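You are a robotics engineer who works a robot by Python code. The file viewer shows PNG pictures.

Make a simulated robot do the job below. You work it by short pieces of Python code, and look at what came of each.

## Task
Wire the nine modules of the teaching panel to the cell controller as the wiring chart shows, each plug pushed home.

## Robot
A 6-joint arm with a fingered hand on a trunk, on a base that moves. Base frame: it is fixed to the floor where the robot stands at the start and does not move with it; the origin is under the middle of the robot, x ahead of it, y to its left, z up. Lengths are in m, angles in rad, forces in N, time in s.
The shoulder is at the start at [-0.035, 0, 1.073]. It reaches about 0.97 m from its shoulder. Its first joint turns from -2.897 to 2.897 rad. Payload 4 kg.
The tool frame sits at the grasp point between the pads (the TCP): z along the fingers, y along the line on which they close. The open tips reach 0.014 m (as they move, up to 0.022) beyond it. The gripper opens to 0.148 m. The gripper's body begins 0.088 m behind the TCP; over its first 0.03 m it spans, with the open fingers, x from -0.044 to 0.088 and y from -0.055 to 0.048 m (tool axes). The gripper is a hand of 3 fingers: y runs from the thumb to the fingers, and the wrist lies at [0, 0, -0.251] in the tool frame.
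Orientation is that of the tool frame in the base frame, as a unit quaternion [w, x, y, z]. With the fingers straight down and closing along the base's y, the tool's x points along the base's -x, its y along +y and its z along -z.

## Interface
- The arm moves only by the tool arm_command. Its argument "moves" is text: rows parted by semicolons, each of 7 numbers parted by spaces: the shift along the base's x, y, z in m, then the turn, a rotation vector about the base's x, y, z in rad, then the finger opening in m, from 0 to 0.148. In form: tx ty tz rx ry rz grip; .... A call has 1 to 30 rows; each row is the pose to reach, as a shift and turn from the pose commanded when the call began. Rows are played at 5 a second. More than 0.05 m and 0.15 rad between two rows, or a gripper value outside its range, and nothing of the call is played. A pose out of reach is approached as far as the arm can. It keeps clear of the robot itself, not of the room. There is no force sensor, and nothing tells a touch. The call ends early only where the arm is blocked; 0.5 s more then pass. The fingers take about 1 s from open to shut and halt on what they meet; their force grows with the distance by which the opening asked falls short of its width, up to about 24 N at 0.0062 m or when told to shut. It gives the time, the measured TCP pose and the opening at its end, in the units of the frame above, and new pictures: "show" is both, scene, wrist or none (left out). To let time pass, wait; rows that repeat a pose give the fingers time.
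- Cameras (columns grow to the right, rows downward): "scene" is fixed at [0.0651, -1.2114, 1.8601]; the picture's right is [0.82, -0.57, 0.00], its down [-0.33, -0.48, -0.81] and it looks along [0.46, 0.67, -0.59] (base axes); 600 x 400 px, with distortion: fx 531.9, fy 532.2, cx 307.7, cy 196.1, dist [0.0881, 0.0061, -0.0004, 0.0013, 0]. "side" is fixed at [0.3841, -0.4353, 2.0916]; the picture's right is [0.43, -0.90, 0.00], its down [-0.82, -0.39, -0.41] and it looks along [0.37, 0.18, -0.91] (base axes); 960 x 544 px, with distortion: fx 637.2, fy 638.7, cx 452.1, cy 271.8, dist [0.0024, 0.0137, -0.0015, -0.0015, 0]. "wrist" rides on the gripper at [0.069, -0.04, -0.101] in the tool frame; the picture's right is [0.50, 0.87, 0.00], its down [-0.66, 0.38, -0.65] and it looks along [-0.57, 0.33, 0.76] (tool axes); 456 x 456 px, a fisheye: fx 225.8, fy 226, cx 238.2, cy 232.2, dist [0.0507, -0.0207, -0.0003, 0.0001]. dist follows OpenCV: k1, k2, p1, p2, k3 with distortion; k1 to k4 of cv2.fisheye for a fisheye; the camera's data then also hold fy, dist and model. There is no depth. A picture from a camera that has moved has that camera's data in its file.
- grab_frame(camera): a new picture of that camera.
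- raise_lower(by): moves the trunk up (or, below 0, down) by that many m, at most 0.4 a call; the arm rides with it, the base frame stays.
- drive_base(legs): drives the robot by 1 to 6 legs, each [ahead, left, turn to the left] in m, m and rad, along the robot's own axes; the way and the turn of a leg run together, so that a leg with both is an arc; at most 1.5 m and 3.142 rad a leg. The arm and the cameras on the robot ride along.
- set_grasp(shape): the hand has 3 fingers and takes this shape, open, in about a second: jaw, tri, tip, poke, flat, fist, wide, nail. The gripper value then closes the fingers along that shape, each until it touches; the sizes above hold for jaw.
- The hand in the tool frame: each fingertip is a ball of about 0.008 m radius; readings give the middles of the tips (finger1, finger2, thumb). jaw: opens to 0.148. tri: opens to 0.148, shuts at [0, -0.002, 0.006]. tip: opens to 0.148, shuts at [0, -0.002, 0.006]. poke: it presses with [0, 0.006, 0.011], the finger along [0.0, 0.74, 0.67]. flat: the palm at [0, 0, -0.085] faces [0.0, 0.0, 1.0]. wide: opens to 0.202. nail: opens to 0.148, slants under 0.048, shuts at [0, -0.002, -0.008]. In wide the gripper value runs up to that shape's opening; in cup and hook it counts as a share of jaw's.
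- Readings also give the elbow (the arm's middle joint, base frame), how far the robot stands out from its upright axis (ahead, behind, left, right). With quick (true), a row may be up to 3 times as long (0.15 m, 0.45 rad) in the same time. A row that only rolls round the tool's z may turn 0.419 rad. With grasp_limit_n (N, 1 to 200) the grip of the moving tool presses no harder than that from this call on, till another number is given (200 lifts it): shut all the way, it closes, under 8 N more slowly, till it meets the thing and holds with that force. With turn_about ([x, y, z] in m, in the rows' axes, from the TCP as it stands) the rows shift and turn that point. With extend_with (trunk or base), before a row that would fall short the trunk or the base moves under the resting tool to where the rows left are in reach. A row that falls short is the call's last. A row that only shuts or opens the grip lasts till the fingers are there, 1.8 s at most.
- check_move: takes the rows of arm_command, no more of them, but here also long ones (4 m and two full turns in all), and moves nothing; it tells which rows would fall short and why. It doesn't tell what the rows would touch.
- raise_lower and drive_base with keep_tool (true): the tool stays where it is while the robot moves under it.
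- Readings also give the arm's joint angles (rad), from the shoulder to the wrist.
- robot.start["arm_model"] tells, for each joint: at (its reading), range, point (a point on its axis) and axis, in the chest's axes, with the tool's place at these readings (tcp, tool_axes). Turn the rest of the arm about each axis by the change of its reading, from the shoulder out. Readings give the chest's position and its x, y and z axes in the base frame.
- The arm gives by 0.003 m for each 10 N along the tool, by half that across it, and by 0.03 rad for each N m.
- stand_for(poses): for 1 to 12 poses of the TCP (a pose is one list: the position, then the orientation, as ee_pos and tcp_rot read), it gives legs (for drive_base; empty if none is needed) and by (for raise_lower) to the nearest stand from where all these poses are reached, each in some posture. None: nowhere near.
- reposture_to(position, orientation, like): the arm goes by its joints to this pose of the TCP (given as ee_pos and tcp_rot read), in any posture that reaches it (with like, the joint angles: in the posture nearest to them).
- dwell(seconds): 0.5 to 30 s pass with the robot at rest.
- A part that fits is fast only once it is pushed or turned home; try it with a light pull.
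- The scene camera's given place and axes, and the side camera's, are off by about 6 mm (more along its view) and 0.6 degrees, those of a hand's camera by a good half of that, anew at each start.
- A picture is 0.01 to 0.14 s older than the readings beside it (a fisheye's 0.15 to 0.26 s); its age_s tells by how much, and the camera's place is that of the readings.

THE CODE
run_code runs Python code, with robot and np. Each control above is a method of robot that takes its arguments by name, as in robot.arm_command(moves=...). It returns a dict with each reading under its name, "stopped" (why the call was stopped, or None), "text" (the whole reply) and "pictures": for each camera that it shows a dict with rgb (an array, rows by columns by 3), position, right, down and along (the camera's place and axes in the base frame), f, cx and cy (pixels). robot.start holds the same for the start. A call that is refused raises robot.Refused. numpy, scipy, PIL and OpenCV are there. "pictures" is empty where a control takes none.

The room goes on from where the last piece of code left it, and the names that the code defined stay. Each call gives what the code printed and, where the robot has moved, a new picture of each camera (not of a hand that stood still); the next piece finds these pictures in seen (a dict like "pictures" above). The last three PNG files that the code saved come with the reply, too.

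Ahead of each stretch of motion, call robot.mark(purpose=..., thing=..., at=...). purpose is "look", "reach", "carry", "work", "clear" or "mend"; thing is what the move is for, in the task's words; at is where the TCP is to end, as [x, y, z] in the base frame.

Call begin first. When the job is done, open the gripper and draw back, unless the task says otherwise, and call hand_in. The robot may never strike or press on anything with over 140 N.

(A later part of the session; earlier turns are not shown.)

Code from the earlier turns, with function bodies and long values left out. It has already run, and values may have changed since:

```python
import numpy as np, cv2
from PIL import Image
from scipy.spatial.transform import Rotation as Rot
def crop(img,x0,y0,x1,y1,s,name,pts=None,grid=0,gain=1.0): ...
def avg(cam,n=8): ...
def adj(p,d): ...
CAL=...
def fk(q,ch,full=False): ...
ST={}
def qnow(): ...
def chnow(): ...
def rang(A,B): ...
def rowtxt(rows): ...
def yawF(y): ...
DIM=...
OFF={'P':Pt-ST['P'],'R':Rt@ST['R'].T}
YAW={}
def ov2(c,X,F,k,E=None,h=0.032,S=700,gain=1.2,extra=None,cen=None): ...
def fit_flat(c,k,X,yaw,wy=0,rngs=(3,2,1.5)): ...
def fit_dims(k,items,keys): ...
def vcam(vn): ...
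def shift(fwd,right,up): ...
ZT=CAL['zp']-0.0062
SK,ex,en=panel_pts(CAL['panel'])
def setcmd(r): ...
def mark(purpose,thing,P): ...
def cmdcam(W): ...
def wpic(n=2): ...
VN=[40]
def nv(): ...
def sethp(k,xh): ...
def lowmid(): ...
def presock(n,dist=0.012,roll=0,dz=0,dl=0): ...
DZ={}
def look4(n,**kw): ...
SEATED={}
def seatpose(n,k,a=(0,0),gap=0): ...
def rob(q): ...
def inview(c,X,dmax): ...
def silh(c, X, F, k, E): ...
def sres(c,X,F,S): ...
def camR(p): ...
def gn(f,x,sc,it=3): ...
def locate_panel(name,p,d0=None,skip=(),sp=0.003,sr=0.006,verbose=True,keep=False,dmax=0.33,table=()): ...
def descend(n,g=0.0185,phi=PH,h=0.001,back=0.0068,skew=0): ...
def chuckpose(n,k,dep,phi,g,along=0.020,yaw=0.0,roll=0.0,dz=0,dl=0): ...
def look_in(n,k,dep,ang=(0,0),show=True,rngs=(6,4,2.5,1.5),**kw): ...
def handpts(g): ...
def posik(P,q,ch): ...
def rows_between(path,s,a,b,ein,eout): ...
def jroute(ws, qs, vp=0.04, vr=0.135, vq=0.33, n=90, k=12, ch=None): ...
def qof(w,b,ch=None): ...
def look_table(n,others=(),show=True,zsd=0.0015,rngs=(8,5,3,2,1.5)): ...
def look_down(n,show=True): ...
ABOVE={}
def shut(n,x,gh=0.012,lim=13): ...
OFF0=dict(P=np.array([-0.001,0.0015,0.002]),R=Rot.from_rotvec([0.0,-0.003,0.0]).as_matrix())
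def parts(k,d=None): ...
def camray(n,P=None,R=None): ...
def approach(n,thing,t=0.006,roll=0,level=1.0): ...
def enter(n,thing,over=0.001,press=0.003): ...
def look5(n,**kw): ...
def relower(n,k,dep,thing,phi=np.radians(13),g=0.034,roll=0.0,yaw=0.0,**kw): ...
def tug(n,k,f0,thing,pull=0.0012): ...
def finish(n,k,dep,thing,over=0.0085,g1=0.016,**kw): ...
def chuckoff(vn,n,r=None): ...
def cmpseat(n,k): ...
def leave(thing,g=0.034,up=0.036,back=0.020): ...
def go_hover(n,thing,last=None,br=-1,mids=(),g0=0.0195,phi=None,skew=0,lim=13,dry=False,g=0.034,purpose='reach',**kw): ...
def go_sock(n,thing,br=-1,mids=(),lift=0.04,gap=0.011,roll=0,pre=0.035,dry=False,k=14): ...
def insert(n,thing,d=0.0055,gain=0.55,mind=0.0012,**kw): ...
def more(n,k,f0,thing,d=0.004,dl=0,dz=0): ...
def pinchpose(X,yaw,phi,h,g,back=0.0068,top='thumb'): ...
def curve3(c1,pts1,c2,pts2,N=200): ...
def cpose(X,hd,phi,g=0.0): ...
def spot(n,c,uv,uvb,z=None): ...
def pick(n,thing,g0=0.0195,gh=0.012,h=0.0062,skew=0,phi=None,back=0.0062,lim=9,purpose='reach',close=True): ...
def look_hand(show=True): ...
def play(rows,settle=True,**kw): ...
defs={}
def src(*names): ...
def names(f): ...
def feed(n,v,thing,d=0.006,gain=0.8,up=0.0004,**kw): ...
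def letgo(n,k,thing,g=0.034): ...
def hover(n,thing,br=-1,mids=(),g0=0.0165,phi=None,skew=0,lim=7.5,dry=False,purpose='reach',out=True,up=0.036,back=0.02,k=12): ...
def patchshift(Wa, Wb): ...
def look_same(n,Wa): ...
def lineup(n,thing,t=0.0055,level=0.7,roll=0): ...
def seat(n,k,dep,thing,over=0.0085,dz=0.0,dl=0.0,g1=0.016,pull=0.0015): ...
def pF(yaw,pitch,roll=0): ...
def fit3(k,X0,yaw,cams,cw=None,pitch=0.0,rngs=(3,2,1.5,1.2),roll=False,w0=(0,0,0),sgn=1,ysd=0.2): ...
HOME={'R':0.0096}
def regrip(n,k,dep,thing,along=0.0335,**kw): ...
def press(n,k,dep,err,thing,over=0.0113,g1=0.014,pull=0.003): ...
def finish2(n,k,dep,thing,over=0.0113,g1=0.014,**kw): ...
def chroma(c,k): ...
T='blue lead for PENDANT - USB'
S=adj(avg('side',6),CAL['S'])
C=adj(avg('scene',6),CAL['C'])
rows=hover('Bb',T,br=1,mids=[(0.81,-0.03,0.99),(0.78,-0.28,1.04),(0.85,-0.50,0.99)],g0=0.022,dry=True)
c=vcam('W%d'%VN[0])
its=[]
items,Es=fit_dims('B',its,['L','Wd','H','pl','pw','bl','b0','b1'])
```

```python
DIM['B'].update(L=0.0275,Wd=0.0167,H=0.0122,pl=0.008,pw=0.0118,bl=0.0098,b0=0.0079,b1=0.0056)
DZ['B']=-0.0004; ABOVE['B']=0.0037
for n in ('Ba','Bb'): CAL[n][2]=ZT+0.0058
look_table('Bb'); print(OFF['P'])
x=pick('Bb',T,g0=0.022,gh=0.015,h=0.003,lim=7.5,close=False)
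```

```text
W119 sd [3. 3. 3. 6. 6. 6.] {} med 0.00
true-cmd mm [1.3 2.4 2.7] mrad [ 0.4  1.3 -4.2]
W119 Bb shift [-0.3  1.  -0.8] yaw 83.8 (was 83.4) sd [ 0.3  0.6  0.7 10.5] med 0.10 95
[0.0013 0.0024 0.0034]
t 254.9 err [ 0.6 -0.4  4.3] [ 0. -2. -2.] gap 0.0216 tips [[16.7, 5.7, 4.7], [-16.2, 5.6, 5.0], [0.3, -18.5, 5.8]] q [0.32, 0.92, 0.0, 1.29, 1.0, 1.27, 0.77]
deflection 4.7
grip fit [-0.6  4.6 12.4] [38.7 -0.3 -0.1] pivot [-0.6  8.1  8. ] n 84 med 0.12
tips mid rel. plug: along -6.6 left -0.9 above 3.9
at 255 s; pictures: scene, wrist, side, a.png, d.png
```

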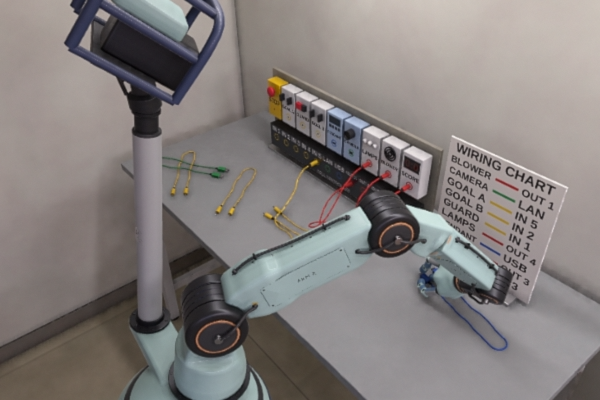

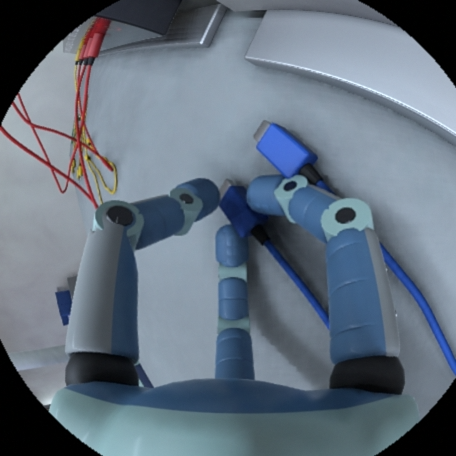

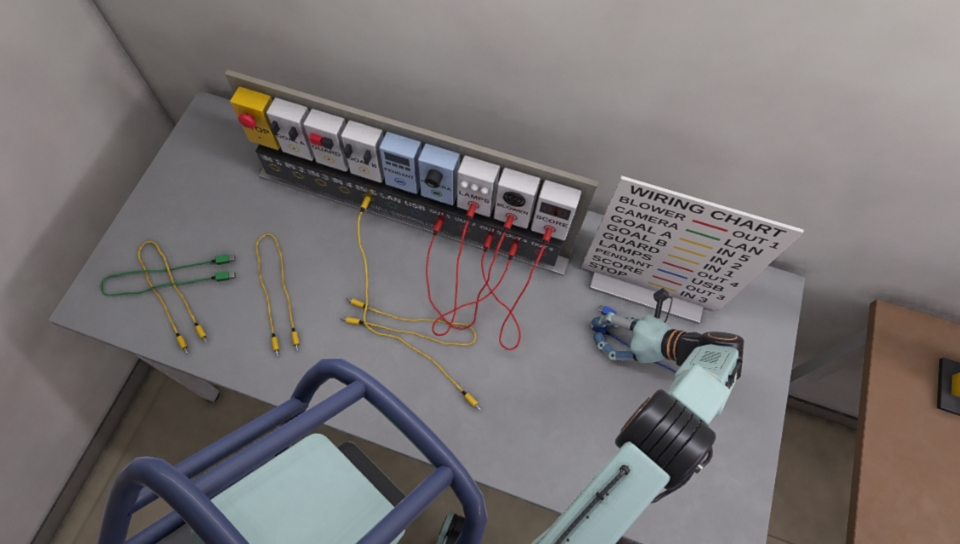

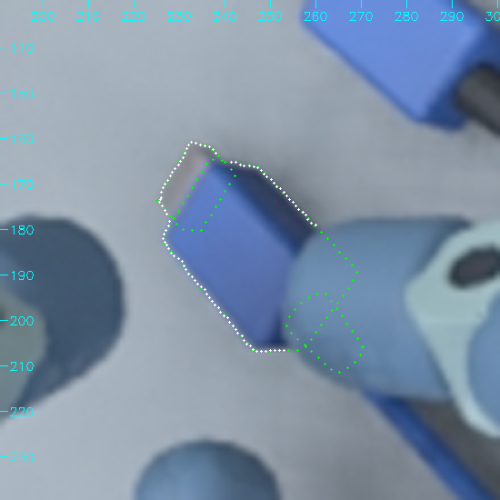

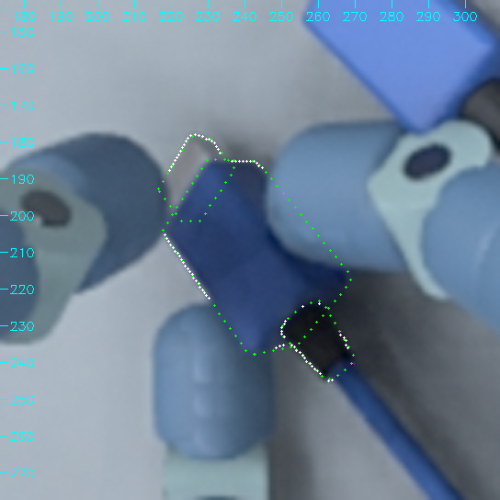

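```python
shut('Bb',x,gh=0.016,lim=7.9); robot.grab_frame(camera='wrist'); x,d,ne=look_down('Bb')
x2=x.copy(); x2[:3]+=[0,0.002,0.0005]; sethp('B',x2)
MID=[(0.86,-0.49,0.92),(0.745,-0.40,0.94),(0.72,-0.22,0.95),(0.79,-0.10,0.94)]
rows=go_sock('USB',T,mids=MID,dry=True,gap=0.012)
print([tuple(np.round(r_[0],3).tolist()) for r_ in rows]); print([round(float(np.degrees(np.arctan2(r_[1][1,2],r_[1][0,2])))) for r_ in rows])
print('roll',[round(float(np.degrees(np.arcsin(r_[1][2,0])))) for r_ in rows])
```

```text
t 255.7 err [1.  0.4 3.1] [ 0.  2. -2.] gap 0.0187 tips [[14.2, 4.7, 3.6], [-14.1, 4.5, 4.1], [-0.8, -10.0, 2.6]] q [0.32, 0.93, 0.0, 1.29, 1.0, 1.27, 0.77]
grip fit [-1.1  2.9 11.9] [39.   0.3 -0.2] pivot [-1.1  6.5  7.5] n 52 med 0.13
tips mid rel. plug: along -7.3 left -1.2 above 3.7
crossing at row 13 q6 0.034 -> -0.096 q5,q7 [1.34 1.64]
rows 21 clear [0.008 0.017 0.048 0.692] margin 0.30 min|q6| 0.01 end q [-0.81  0.8   0.    1.4   1.59 -0.61  1.94]
elev [38, 39, 41, 44, 47, 49, 52, 54, 55, 56, 56, 55, 55, 53, 50, 48, 45, 43, 40, 39, 39]
[[ 0.32  0.93  0.    1.29  1.    1.27  0.77]
 [ 0.33  0.86  0.    1.32  0.98  1.3   0.81]
 [ 0.26  0.55  0.    1.72  1.05  1.05  0.97]
 [-0.    0.17  0.    2.24  1.17  0.61  1.25]
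 [-0.6   0.17  0.    2.22  1.32  0.07  1.6 ]
 [-0.85  0.47  0.    1.87  1.43 -0.35  1.87]
 [-0.85  0.75  0.    1.53  1.52 -0.64  2.06]
 [-0.81  0.8   0.    1.4   1.59 -0.61  1.94]]
[(0.905, -0.535, 0.846), (0.899, -0.528, 0.874), (0.88, -0.51, 0.899), (0.856, -0.488, 0.917), (0.828, -0.465, 0.925), (0.8, -0.443, 0.931), (0.771, -0.42, 0.935), (0.748, -0.392, 0.94), (0.739, -0.356, 0.942), (0.734, -0.32, 0.944), (0.729, -0.283, 0.946), (0.724, -0.247, 0.948), (0.728, -0.21, 0.949), (0.748, -0.173, 0.946), (0.767, -0.14, 0.943), (0.789, -0.11, 0.939), (0.816, -0.097, 0.929), (0.845, -0.092, 0.918), (0.878, -0.087, 0.908), (0.903, -0.084, 0.905), (0.915, -0.083, 0.904)]
[84, 83, 80, 76, 73, 70, 67, 64, 61, 58, 54, 51, 46, 39, 33, 27, 20, 13, 8, 6, 6]
roll [0, -1, -4, -6, -7, -8, -9, -8, -6, -5, -4, -2, -1, 0, 1, 1, 2, 1, 0, 0, 0]
at 256 s; pictures: scene, wrist, side, d.png
```

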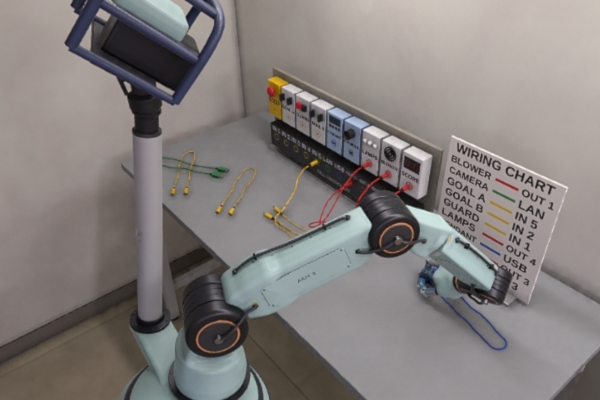

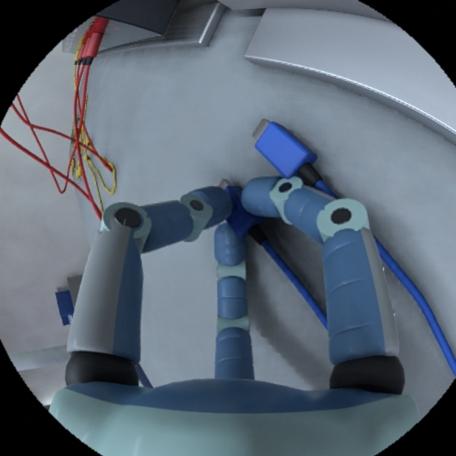

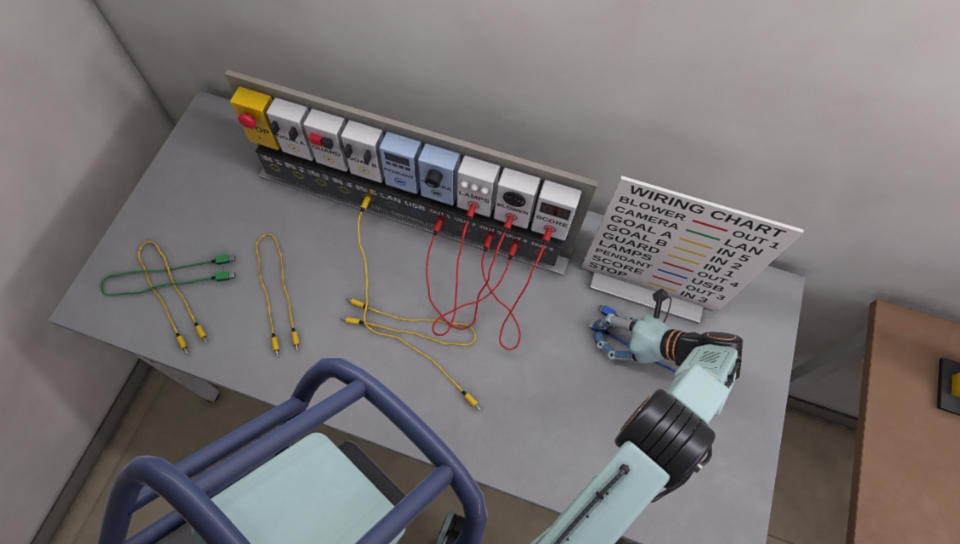

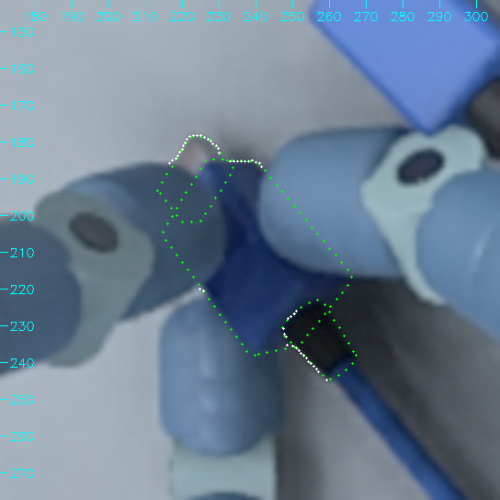

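```python
x2[0]=0.0; sethp('B',x2)
go_sock('USB',T,mids=MID,gap=0.012)
e=look4('USB')
```

```text
crossing at row 13 q6 0.034 -> -0.096 q5,q7 [1.34 1.64]
rows 21 clear [0.008 0.017 0.048 0.691] margin 0.30 min|q6| 0.01 end q [-0.81  0.8   0.    1.4   1.59 -0.61  1.94]
elev [38, 39, 41, 44, 47, 49, 52, 54, 55, 56, 56, 55, 55, 53, 50, 48, 45, 43, 40, 39, 39]
t 259.0 err [-179.9 -120.    46.9] [-102.  238.  664.] gap 0.0185 tips [[14.2, 4.7, 3.6], [-14.1, 4.5, 4.1], [-0.8, -10.0, 2.6]] q [-0.64, 0.21, 0.0, 2.17, 1.22, 0.0, 1.76]
STOPPED time: 259.0
ee_pos: [0.7353, -0.2019, 0.951]
tcp_rot: [-0.288, 0.873, -0.376, 0.119]
finger_gap: 0.0185
shape: tri
fingertips: [[0.0142, 0.0047, 0.0036], [-0.0141, 0.0045, 0.0041], [-0.0008, -0.01, 0.0026]]
joint angles: [-0.642, 0.211, 0.0, 2.168, 1.218, 0.003, 1.765]
elbow: [0.457, -0.4621, 1.4117]
out of reach, approached as far as the arm can: row 14 (row 14: the arm can't take that pose from this posture; short by 0.032 m and 0.07 rad)
joints allow a turn about the tool's z of: [2.793, -6.283]
trunk travel left (down, up): [-0.225, 0.092]
robot x, y, heading: [0.3369, -0.5322, -0.009]
stands out: [0.443, 0.302, 0.359, 0.26]
chest position: [0.2744, -0.5316, 1.0776]
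chest axes: [[0.9857, -0.006, -0.1685], [0.0061, 1.0, 0.0001], [0.1685, -0.0012, 0.9857]]
Traceback (most recent call last):
  File "code218", line 2, in <module>
    go_sock('USB',T,mids=MID,gap=0.012)
    ~~~~~~~^^^^^^^^^^^^^^^^^^^^^^^^^^^^
  File "code158", line 5, in play
    return _play(rows,**kw)
RuntimeError: stopped
at 259 s; pictures: scene, wrist, side
```

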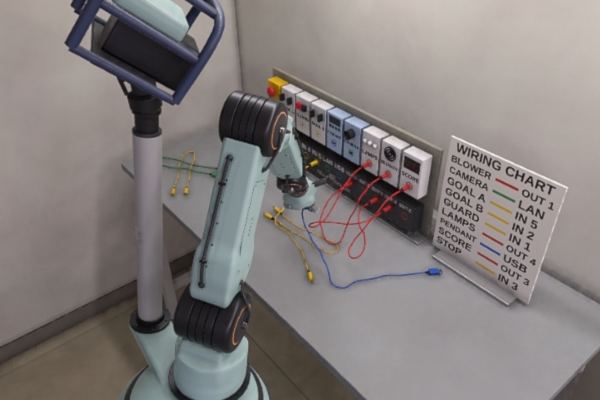

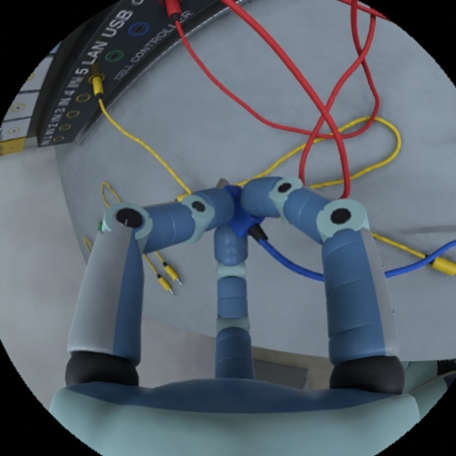

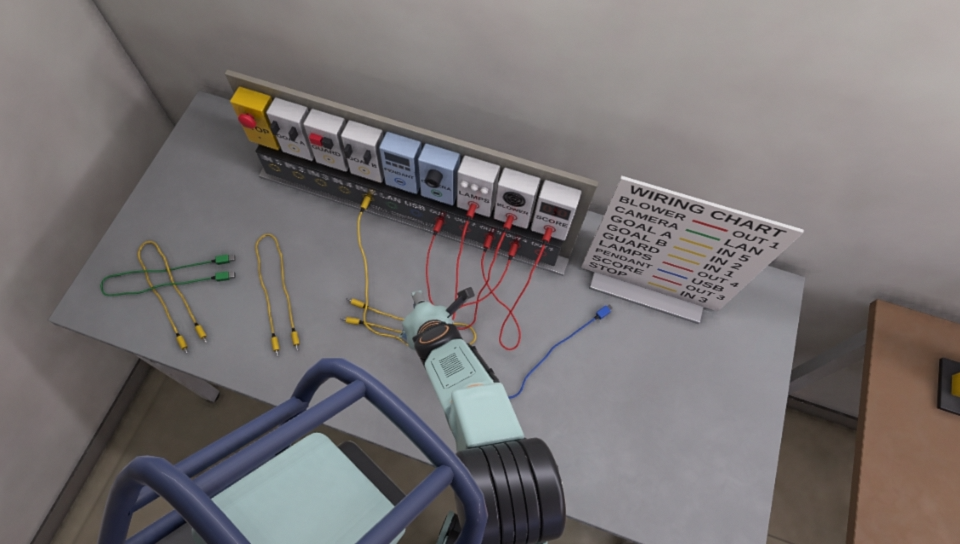

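```python
src('setcmd','rows_between','qof','posik','rowtxt','qnow','pick_ik')
r=ST['r']; g=ST['g']; setcmd(r); ST['g']=g
q=np.array(qnow()); print(q, np.round(fk(q,chnow())[0]-ST['P'],4), np.round(Rot.from_matrix(fk(q,chnow())[1]@ST['R'].T).as_rotvec(),4))
```

```text
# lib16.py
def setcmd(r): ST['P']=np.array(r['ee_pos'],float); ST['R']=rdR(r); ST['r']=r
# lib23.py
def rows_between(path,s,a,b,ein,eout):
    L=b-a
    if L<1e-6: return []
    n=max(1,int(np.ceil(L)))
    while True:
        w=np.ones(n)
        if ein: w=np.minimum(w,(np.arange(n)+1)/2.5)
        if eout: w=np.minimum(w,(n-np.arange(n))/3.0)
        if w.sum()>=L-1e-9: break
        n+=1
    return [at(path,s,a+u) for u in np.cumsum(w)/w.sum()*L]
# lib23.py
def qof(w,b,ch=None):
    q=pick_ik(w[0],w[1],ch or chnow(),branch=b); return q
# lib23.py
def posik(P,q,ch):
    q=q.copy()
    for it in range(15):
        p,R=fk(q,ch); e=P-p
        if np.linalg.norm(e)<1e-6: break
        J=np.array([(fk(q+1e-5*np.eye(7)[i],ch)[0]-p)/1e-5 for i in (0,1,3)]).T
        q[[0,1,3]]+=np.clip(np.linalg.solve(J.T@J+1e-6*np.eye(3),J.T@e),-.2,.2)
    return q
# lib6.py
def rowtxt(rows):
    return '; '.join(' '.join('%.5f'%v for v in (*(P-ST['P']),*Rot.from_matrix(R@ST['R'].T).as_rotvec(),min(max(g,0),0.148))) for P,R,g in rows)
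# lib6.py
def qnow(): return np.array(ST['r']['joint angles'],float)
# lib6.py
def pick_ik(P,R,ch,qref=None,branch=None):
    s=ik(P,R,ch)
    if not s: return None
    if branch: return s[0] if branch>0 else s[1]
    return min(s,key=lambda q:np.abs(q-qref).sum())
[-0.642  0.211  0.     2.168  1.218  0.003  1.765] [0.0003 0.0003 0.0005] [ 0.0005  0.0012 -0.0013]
at 259 s; pictures: none, as the robot has not moved
```

```python
OFF.update(OFF0); ch=chnow(); B=presock('USB',0.012); B1=(B[0]-en*0.035,B[1],g)
q1=q.copy(); q1[5]=-0.135; q1[4]+=0.0; q1=posik(ST['P']+np.array([0.012,0.022,0]),q1,ch); w1=(*fk(q1,ch),g)
qb1=qof(B1,-1); Pm=np.array([0.79,-0.105,0.94]); qm=posik(Pm,q1+(qb1-q1)*0.5,ch)
rest=jroute([w1,(Pm,fk(qm,ch)[1],g),B1,B],[q1,qm,qb1,qof(B,-1)],k=14)
rows=[w1]+rest[1:]
print(rang(ST['R'],w1[1]),[round(rang(a[1],b[1]),3) for a,b in zip(rows[:-1],rows[1:])],[round(float(np.linalg.norm(a[0]-b[0])),3) for a,b in zip(rows[:-1],rows[1:])])
print(robot.check_move(moves=rowtxt(rows))['text'][:600])
```

```text
rows 8 clear [0.066 0.017 0.297 0.691] margin 0.44 min|q6| 0.14 end q [-0.81  0.8   0.    1.4   1.59 -0.61  1.94]
0.10262812632026386 [np.float64(0.142), np.float64(0.129), np.float64(0.132), np.float64(0.132), np.float64(0.132), np.float64(0.024), np.float64(0.001)] [0.047, 0.038, 0.032, 0.032, 0.031, 0.026, 0.013]
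every row is in reach
fingertips at the last pose, as now bent (base frame): [[0.917, -0.094, 0.898], [0.915, -0.066, 0.898], [0.924, -0.079, 0.91]]
at 259 s; pictures: scene, wrist, side
```

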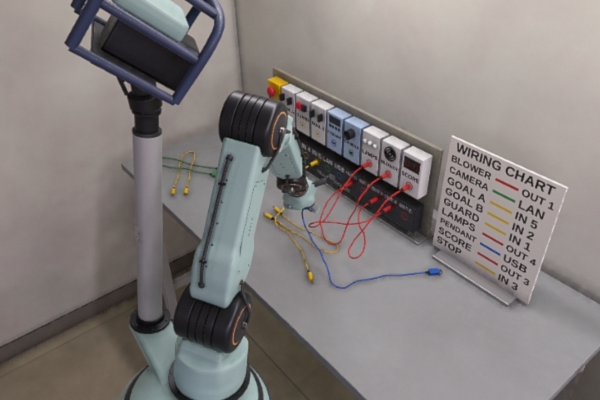

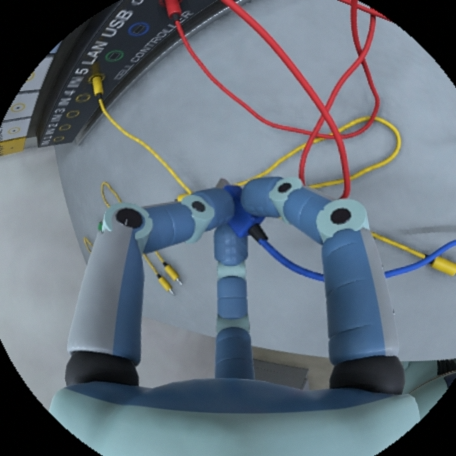

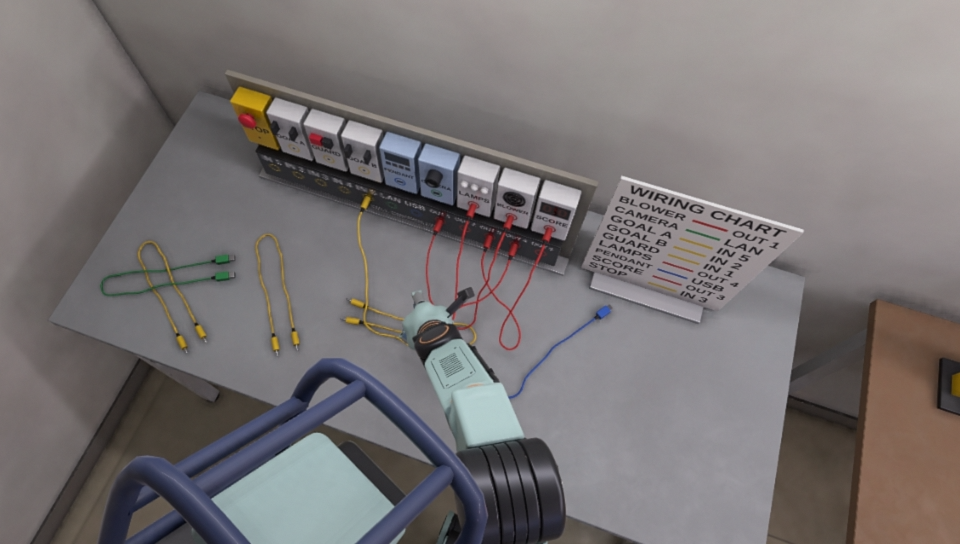

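```python
mark('carry',T,B[0]); play(rows); robot.grab_frame(camera='wrist')
e=look4('USB')
```

```text
t 261.0 err [-1.   1.7 -0.7] [ 2.  1. -1.] gap 0.0185 tips [[14.2, 4.7, 3.6], [-14.1, 4.5, 4.1], [-0.8, -10.0, 2.6]] q [-0.82, 0.81, 0.0, 1.39, 1.6, -0.61, 1.94]
true-cmd mm [-3.   0.6 -0.3] mrad [ 3.8  3.2 -0.2]
centre [-0.4  1.6 10.8] pitch/yaw/roll [40.3  1.7 -0.3] sd [0.4 0.4 0.7 1.4 0.8 3.1] pinch [-0.2  5.3  6.4] tip [ -1.  -12.4  27.4] n [14, 0, 44] med 0.13
tip: gap 13.83 right -0.23 up 1.77 mm | axis right -1.3 up 1.0 roll 0.1 deg
tips mid rel. plug: along -7.2 left -0.2 above 2.2
at 261 s; pictures: scene, wrist, side, a.png
```

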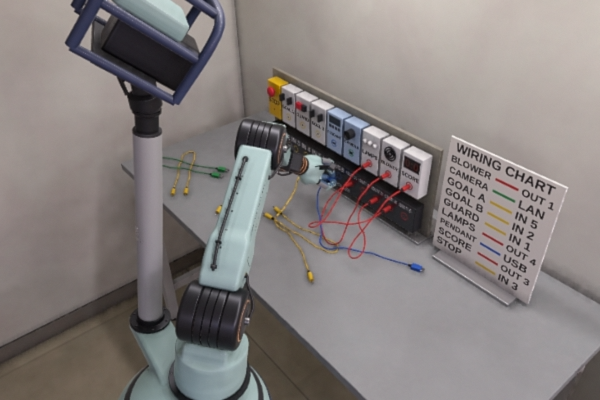

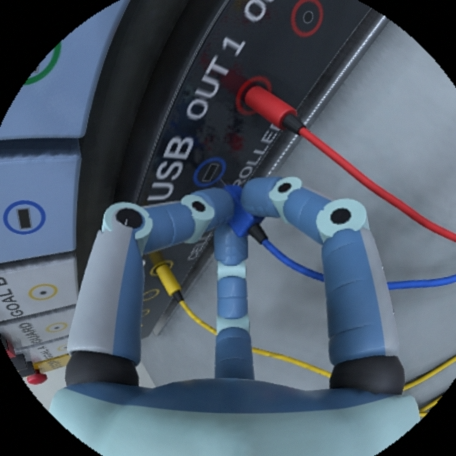

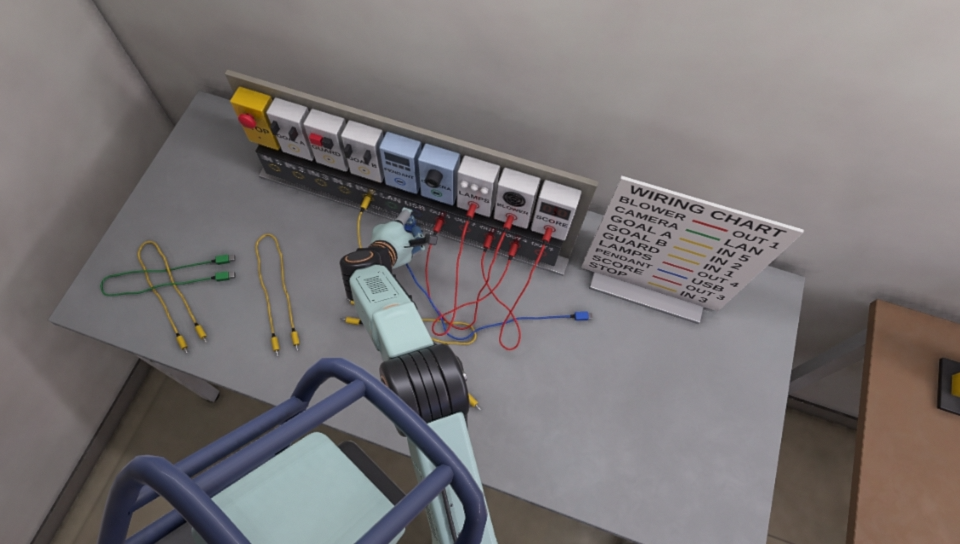

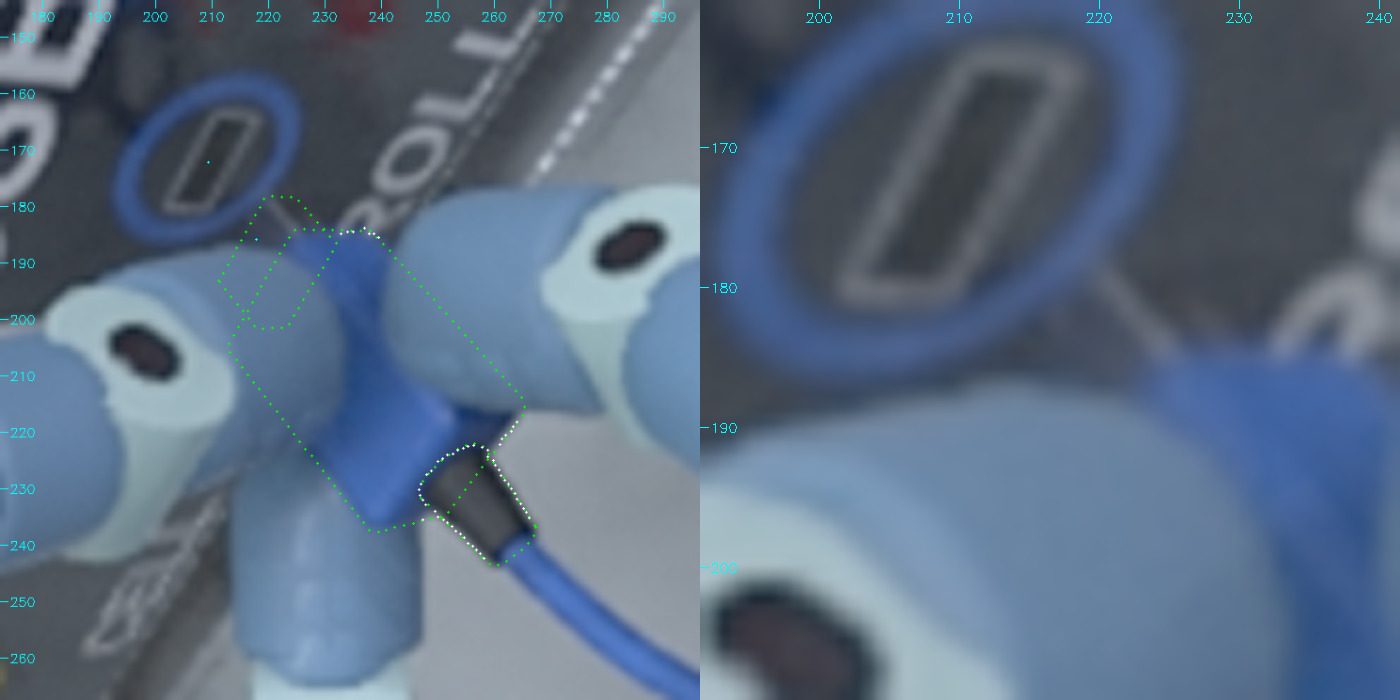

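```python
xo=np.r_[np.array([-0.65,2.1,11.3])/1e3,np.radians([39.7,1.1,-0.2])]; sethp('B',xo)
s_,e=lineup('USB',T,t=0.0055,level=1.0)
W=wpic(); crop(W['rgb'],200,163,240,198,20,'c.png',grid=5,gain=2.0)
```

```text
t 261.7 err [ 0.   1.7 -0.4] [ 4.  0. -1.] gap 0.0191 tips [[14.2, 4.7, 3.6], [-14.1, 4.5, 4.1], [-0.8, -10.0, 2.6]] q [-0.8, 0.82, 0.0, 1.35, 1.66, -0.62, 1.87]
true-cmd mm [-2.1  1.2 -0.3] mrad [3.  0.6 3.4]
plug shift px (np.float64(0.0), np.float64(-0.2), 0.883)
tip: gap 2.17 right 1.91 up 3.87 mm | axis right -0.2 up 0.1 roll -0.1 deg
along ray 4.8 across [0.5 0.3 0.6]
at 262 s; pictures: scene, wrist, side, a.png, c.png
```

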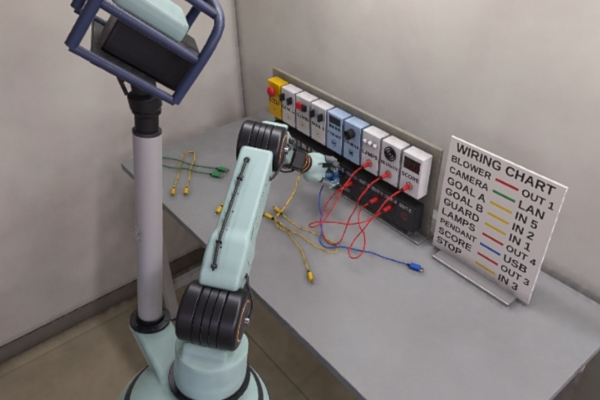

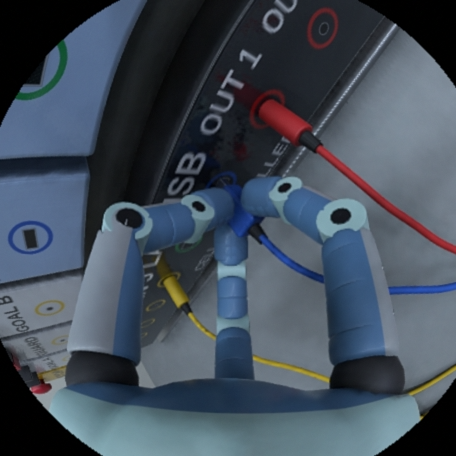

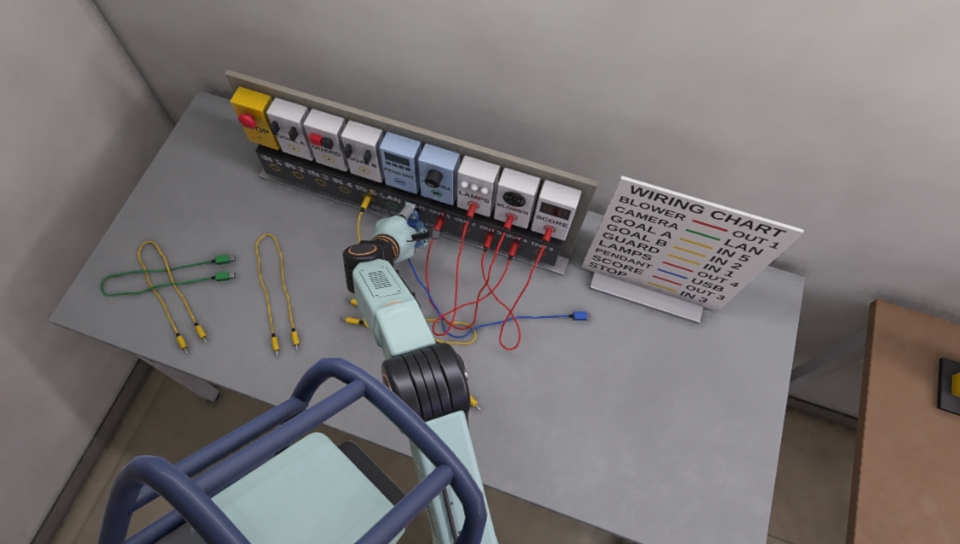

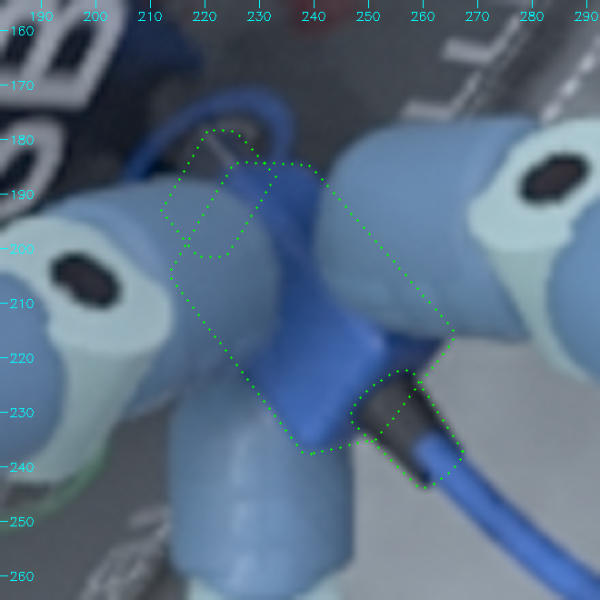

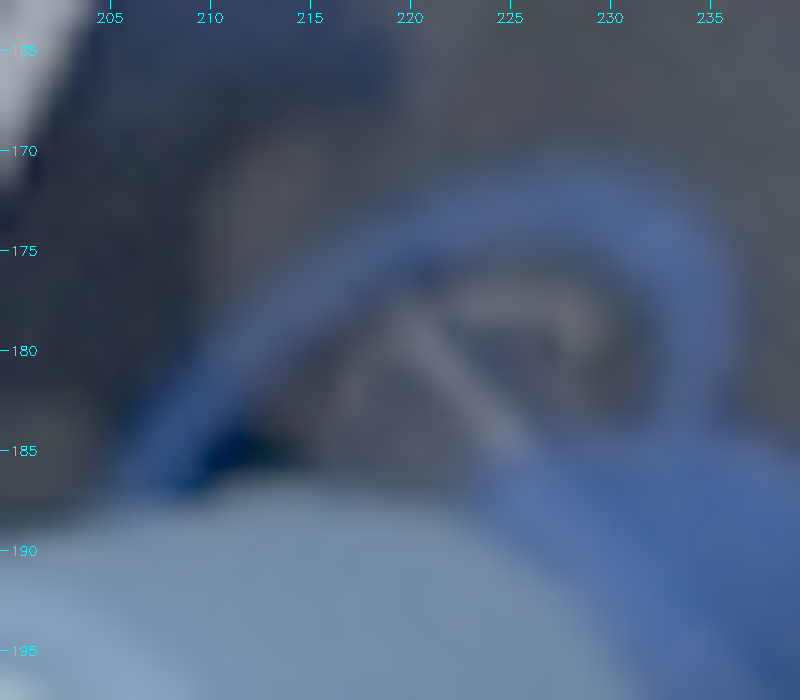

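```python
enter('USB',T,over=0.0004,press=0.0035); e,v=look5('USB')
```

```text
along ray 4.8 across [0.5 0.3 0.6]
t 262.8 err [-0.9  1.6  0.4] [ 4.  0. -1.] gap 0.0192 tips [[12.8, 5.2, 3.7], [-13.6, 4.4, 3.6], [-0.2, -9.6, 0.9]] q [-0.8, 0.84, 0.0, 1.31, 1.67, -0.61, 1.85]
true-cmd mm [-1.6  0.8  0.6] mrad [2.  0.  0.2]
centre [-0.6  5.7  9.5] pitch/yaw/roll [41.3  1.6 -0.1] sd [0.4 0.5 0.7 1.8 0.9 3.2] pinch [-0.5  9.4  5.2] tip [-1.2 -8.7 25.8] n [16, 0, 38] med 0.12
tip: gap -0.58 right 0.15 up -0.16 mm | axis right -0.5 up 1.8 roll -0.1 deg
tips mid rel. plug: along -3.8 left -0.1 above 4.5
USB depth 0.56 (sd 0.30) shoulder gap 7.44 | axis right -0.6 up 2.0 | off 0.06 -0.04 | n 56 med 0.12
load -0.5
at 263 s; pictures: scene, wrist, side, a.png
```

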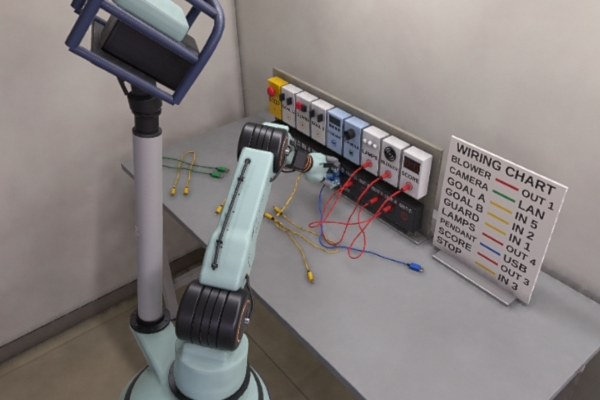

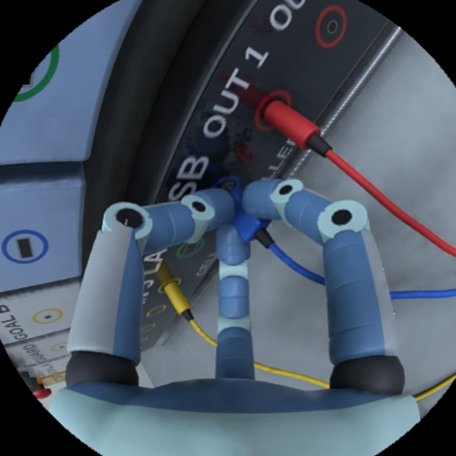

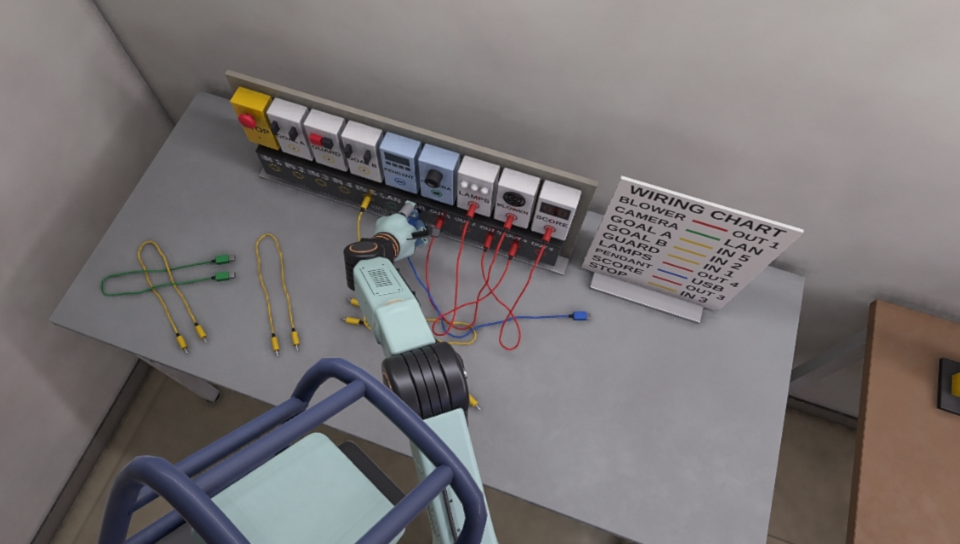

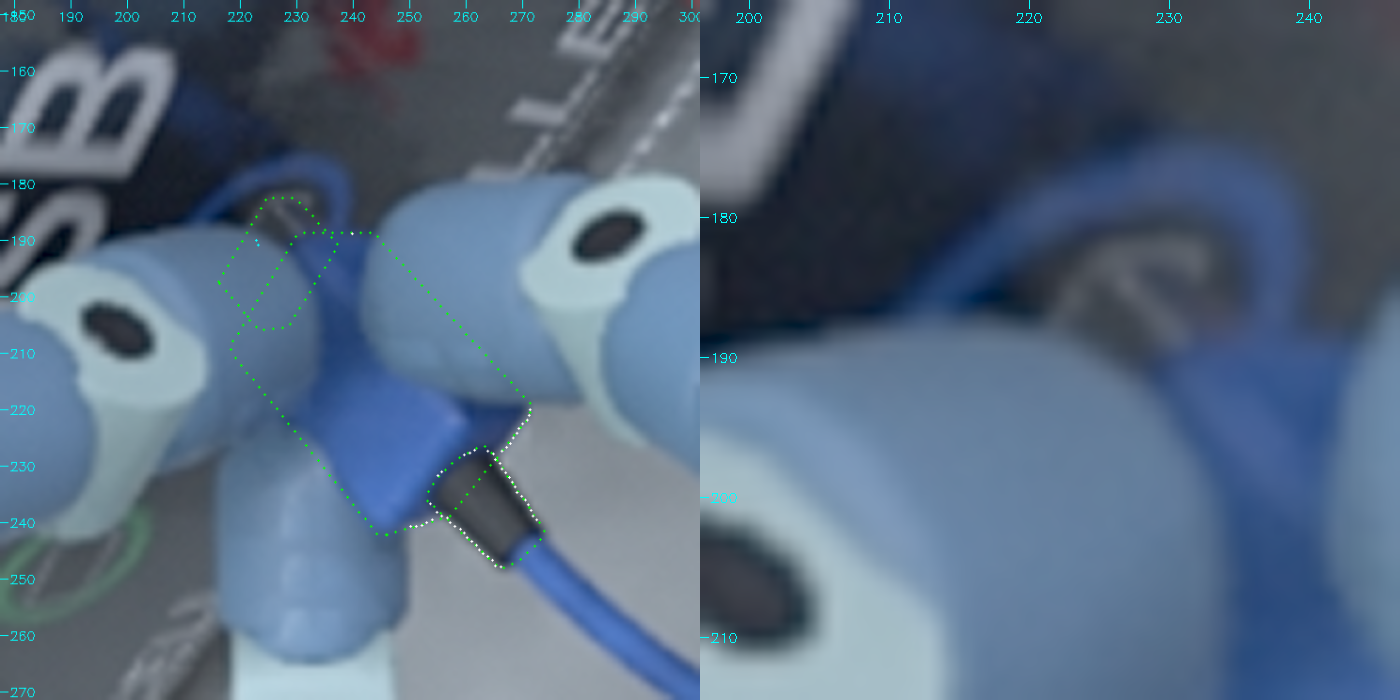

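```python
Wa=wpic()
rows=[shift(0,0,0),shift(0.0015,-0.0001,0.0006),shift(0.003,-0.0002,0.0008),shift(0.0045,-0.0002,0.0008),shift(0.0045,-0.0002,0.0008)]
mark('work',T,rows[-1][0]); play(rows,grasp_limit_n=13); robot.grab_frame(camera='wrist'); e,v=look5('USB')
```

```text
t 264.2 err [-1.3  1.7 -0.2] [ 2.  2. -0.] gap 0.0192 tips [[12.6, 3.6, 4.1], [-12.4, 4.4, 3.2], [-0.2, -8.1, 0.7]] q [-0.8, 0.85, 0.0, 1.3, 1.69, -0.61, 1.83]
true-cmd mm [-2.4  0.6  0.6] mrad [ 2.8  2.3 -0. ]
centre [-0.2  6.3  7.8] pitch/yaw/roll [38.7  1.9 -0.1] sd [0.5 0.5 0.7 1.6 0.9 3.1] pinch [-0.   9.9  3.4] tip [-0.9 -7.3 24.8] n [20, 0, 42] med 0.16
tip: gap -2.48 right 0.36 up 0.09 mm | axis right -0.8 up -0.9 roll 0.0 deg
tips mid rel. plug: along -1.8 left -0.2 above 4.4
USB depth 2.60 (sd 0.28) shoulder gap 5.40 | axis right -1.0 up -0.8 | off 0.05 -0.04 | n 62 med 0.13
load 0.3
at 264 s; pictures: scene, wrist, side, a.png
```

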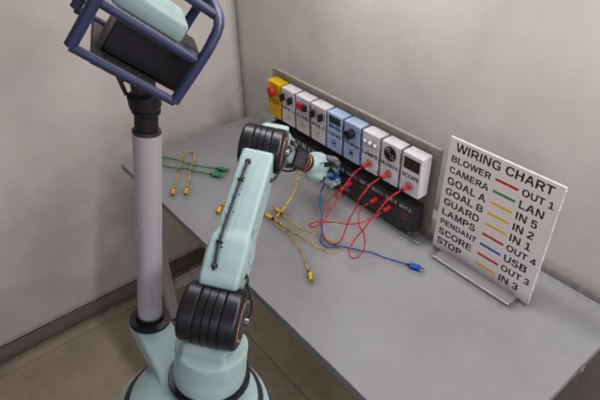

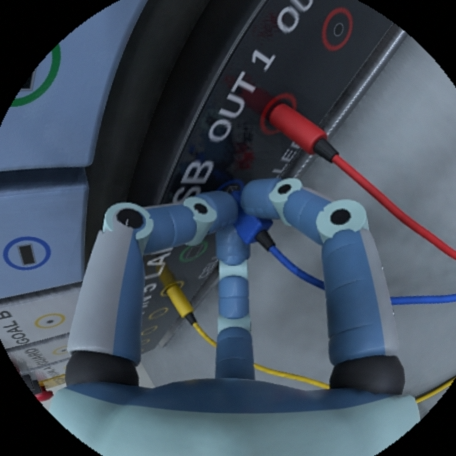

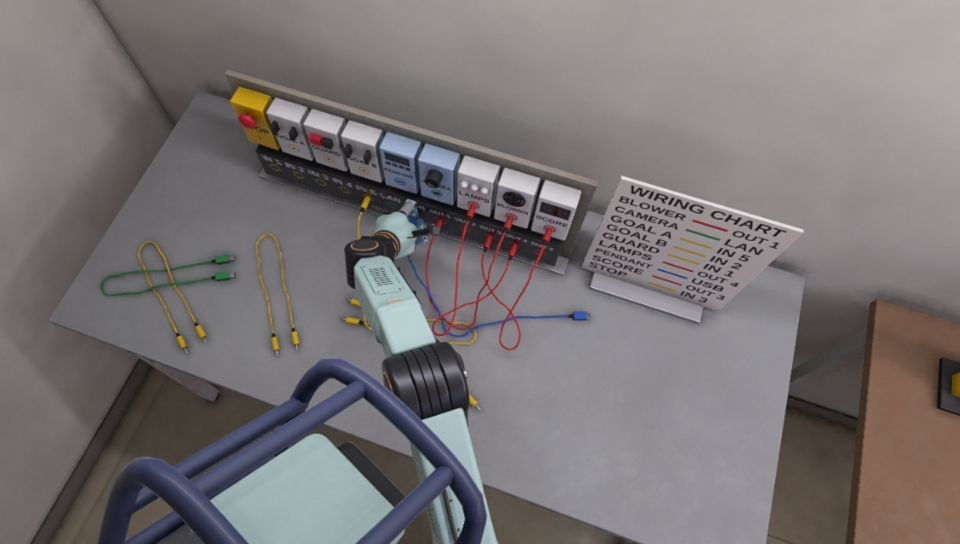

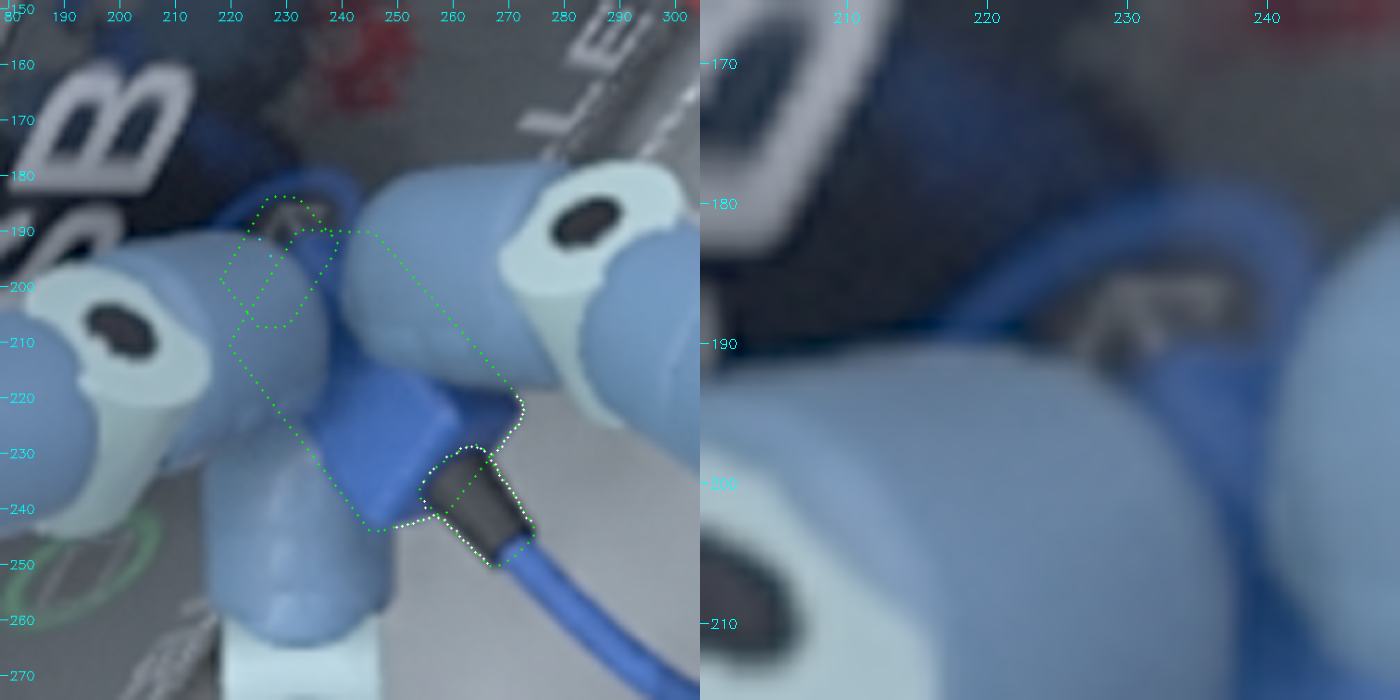

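```python
rows=[shift(0.0017,-0.0002,0.0),shift(0.0032,-0.0003,0.0),shift(0.0032,-0.0003,0.0)]
mark('work',T,rows[-1][0]); play(rows); robot.grab_frame(camera='wrist'); e,v=look5('USB')
```

```text
t 265.3 err [-2.7  1.  -0.2] [ 2.  2. -0.] gap 0.0182 tips [[12.6, 3.6, 4.1], [-12.4, 4.4, 3.2], [-0.6, -7.8, 0.1]] q [-0.79, 0.85, 0.0, 1.29, 1.7, -0.61, 1.81]
true-cmd mm [-3.5  0.6  0.4] mrad [1.7 2.3 0.5]
centre [-0.1  7.6  6.3] pitch/yaw/roll [39.   1.4 -0.1] sd [0.5 0.5 0.7 1.5 0.9 2.9] pinch [ 0.1 11.2  1.8] tip [-0.6 -6.1 23.1] n [25, 0, 42] med 0.13
tip: gap -2.56 right 0.30 up 0.11 mm | axis right -0.3 up -0.6 roll 0.0 deg
tips mid rel. plug: along 0.2 left -0.2 above 4.4
USB depth 2.59 (sd 0.25) shoulder gap 5.41 | axis right -0.7 up -0.7 | off 0.03 -0.02 | n 68 med 0.12
load 1.5
at 265 s; pictures: scene, wrist, side, a.png
```

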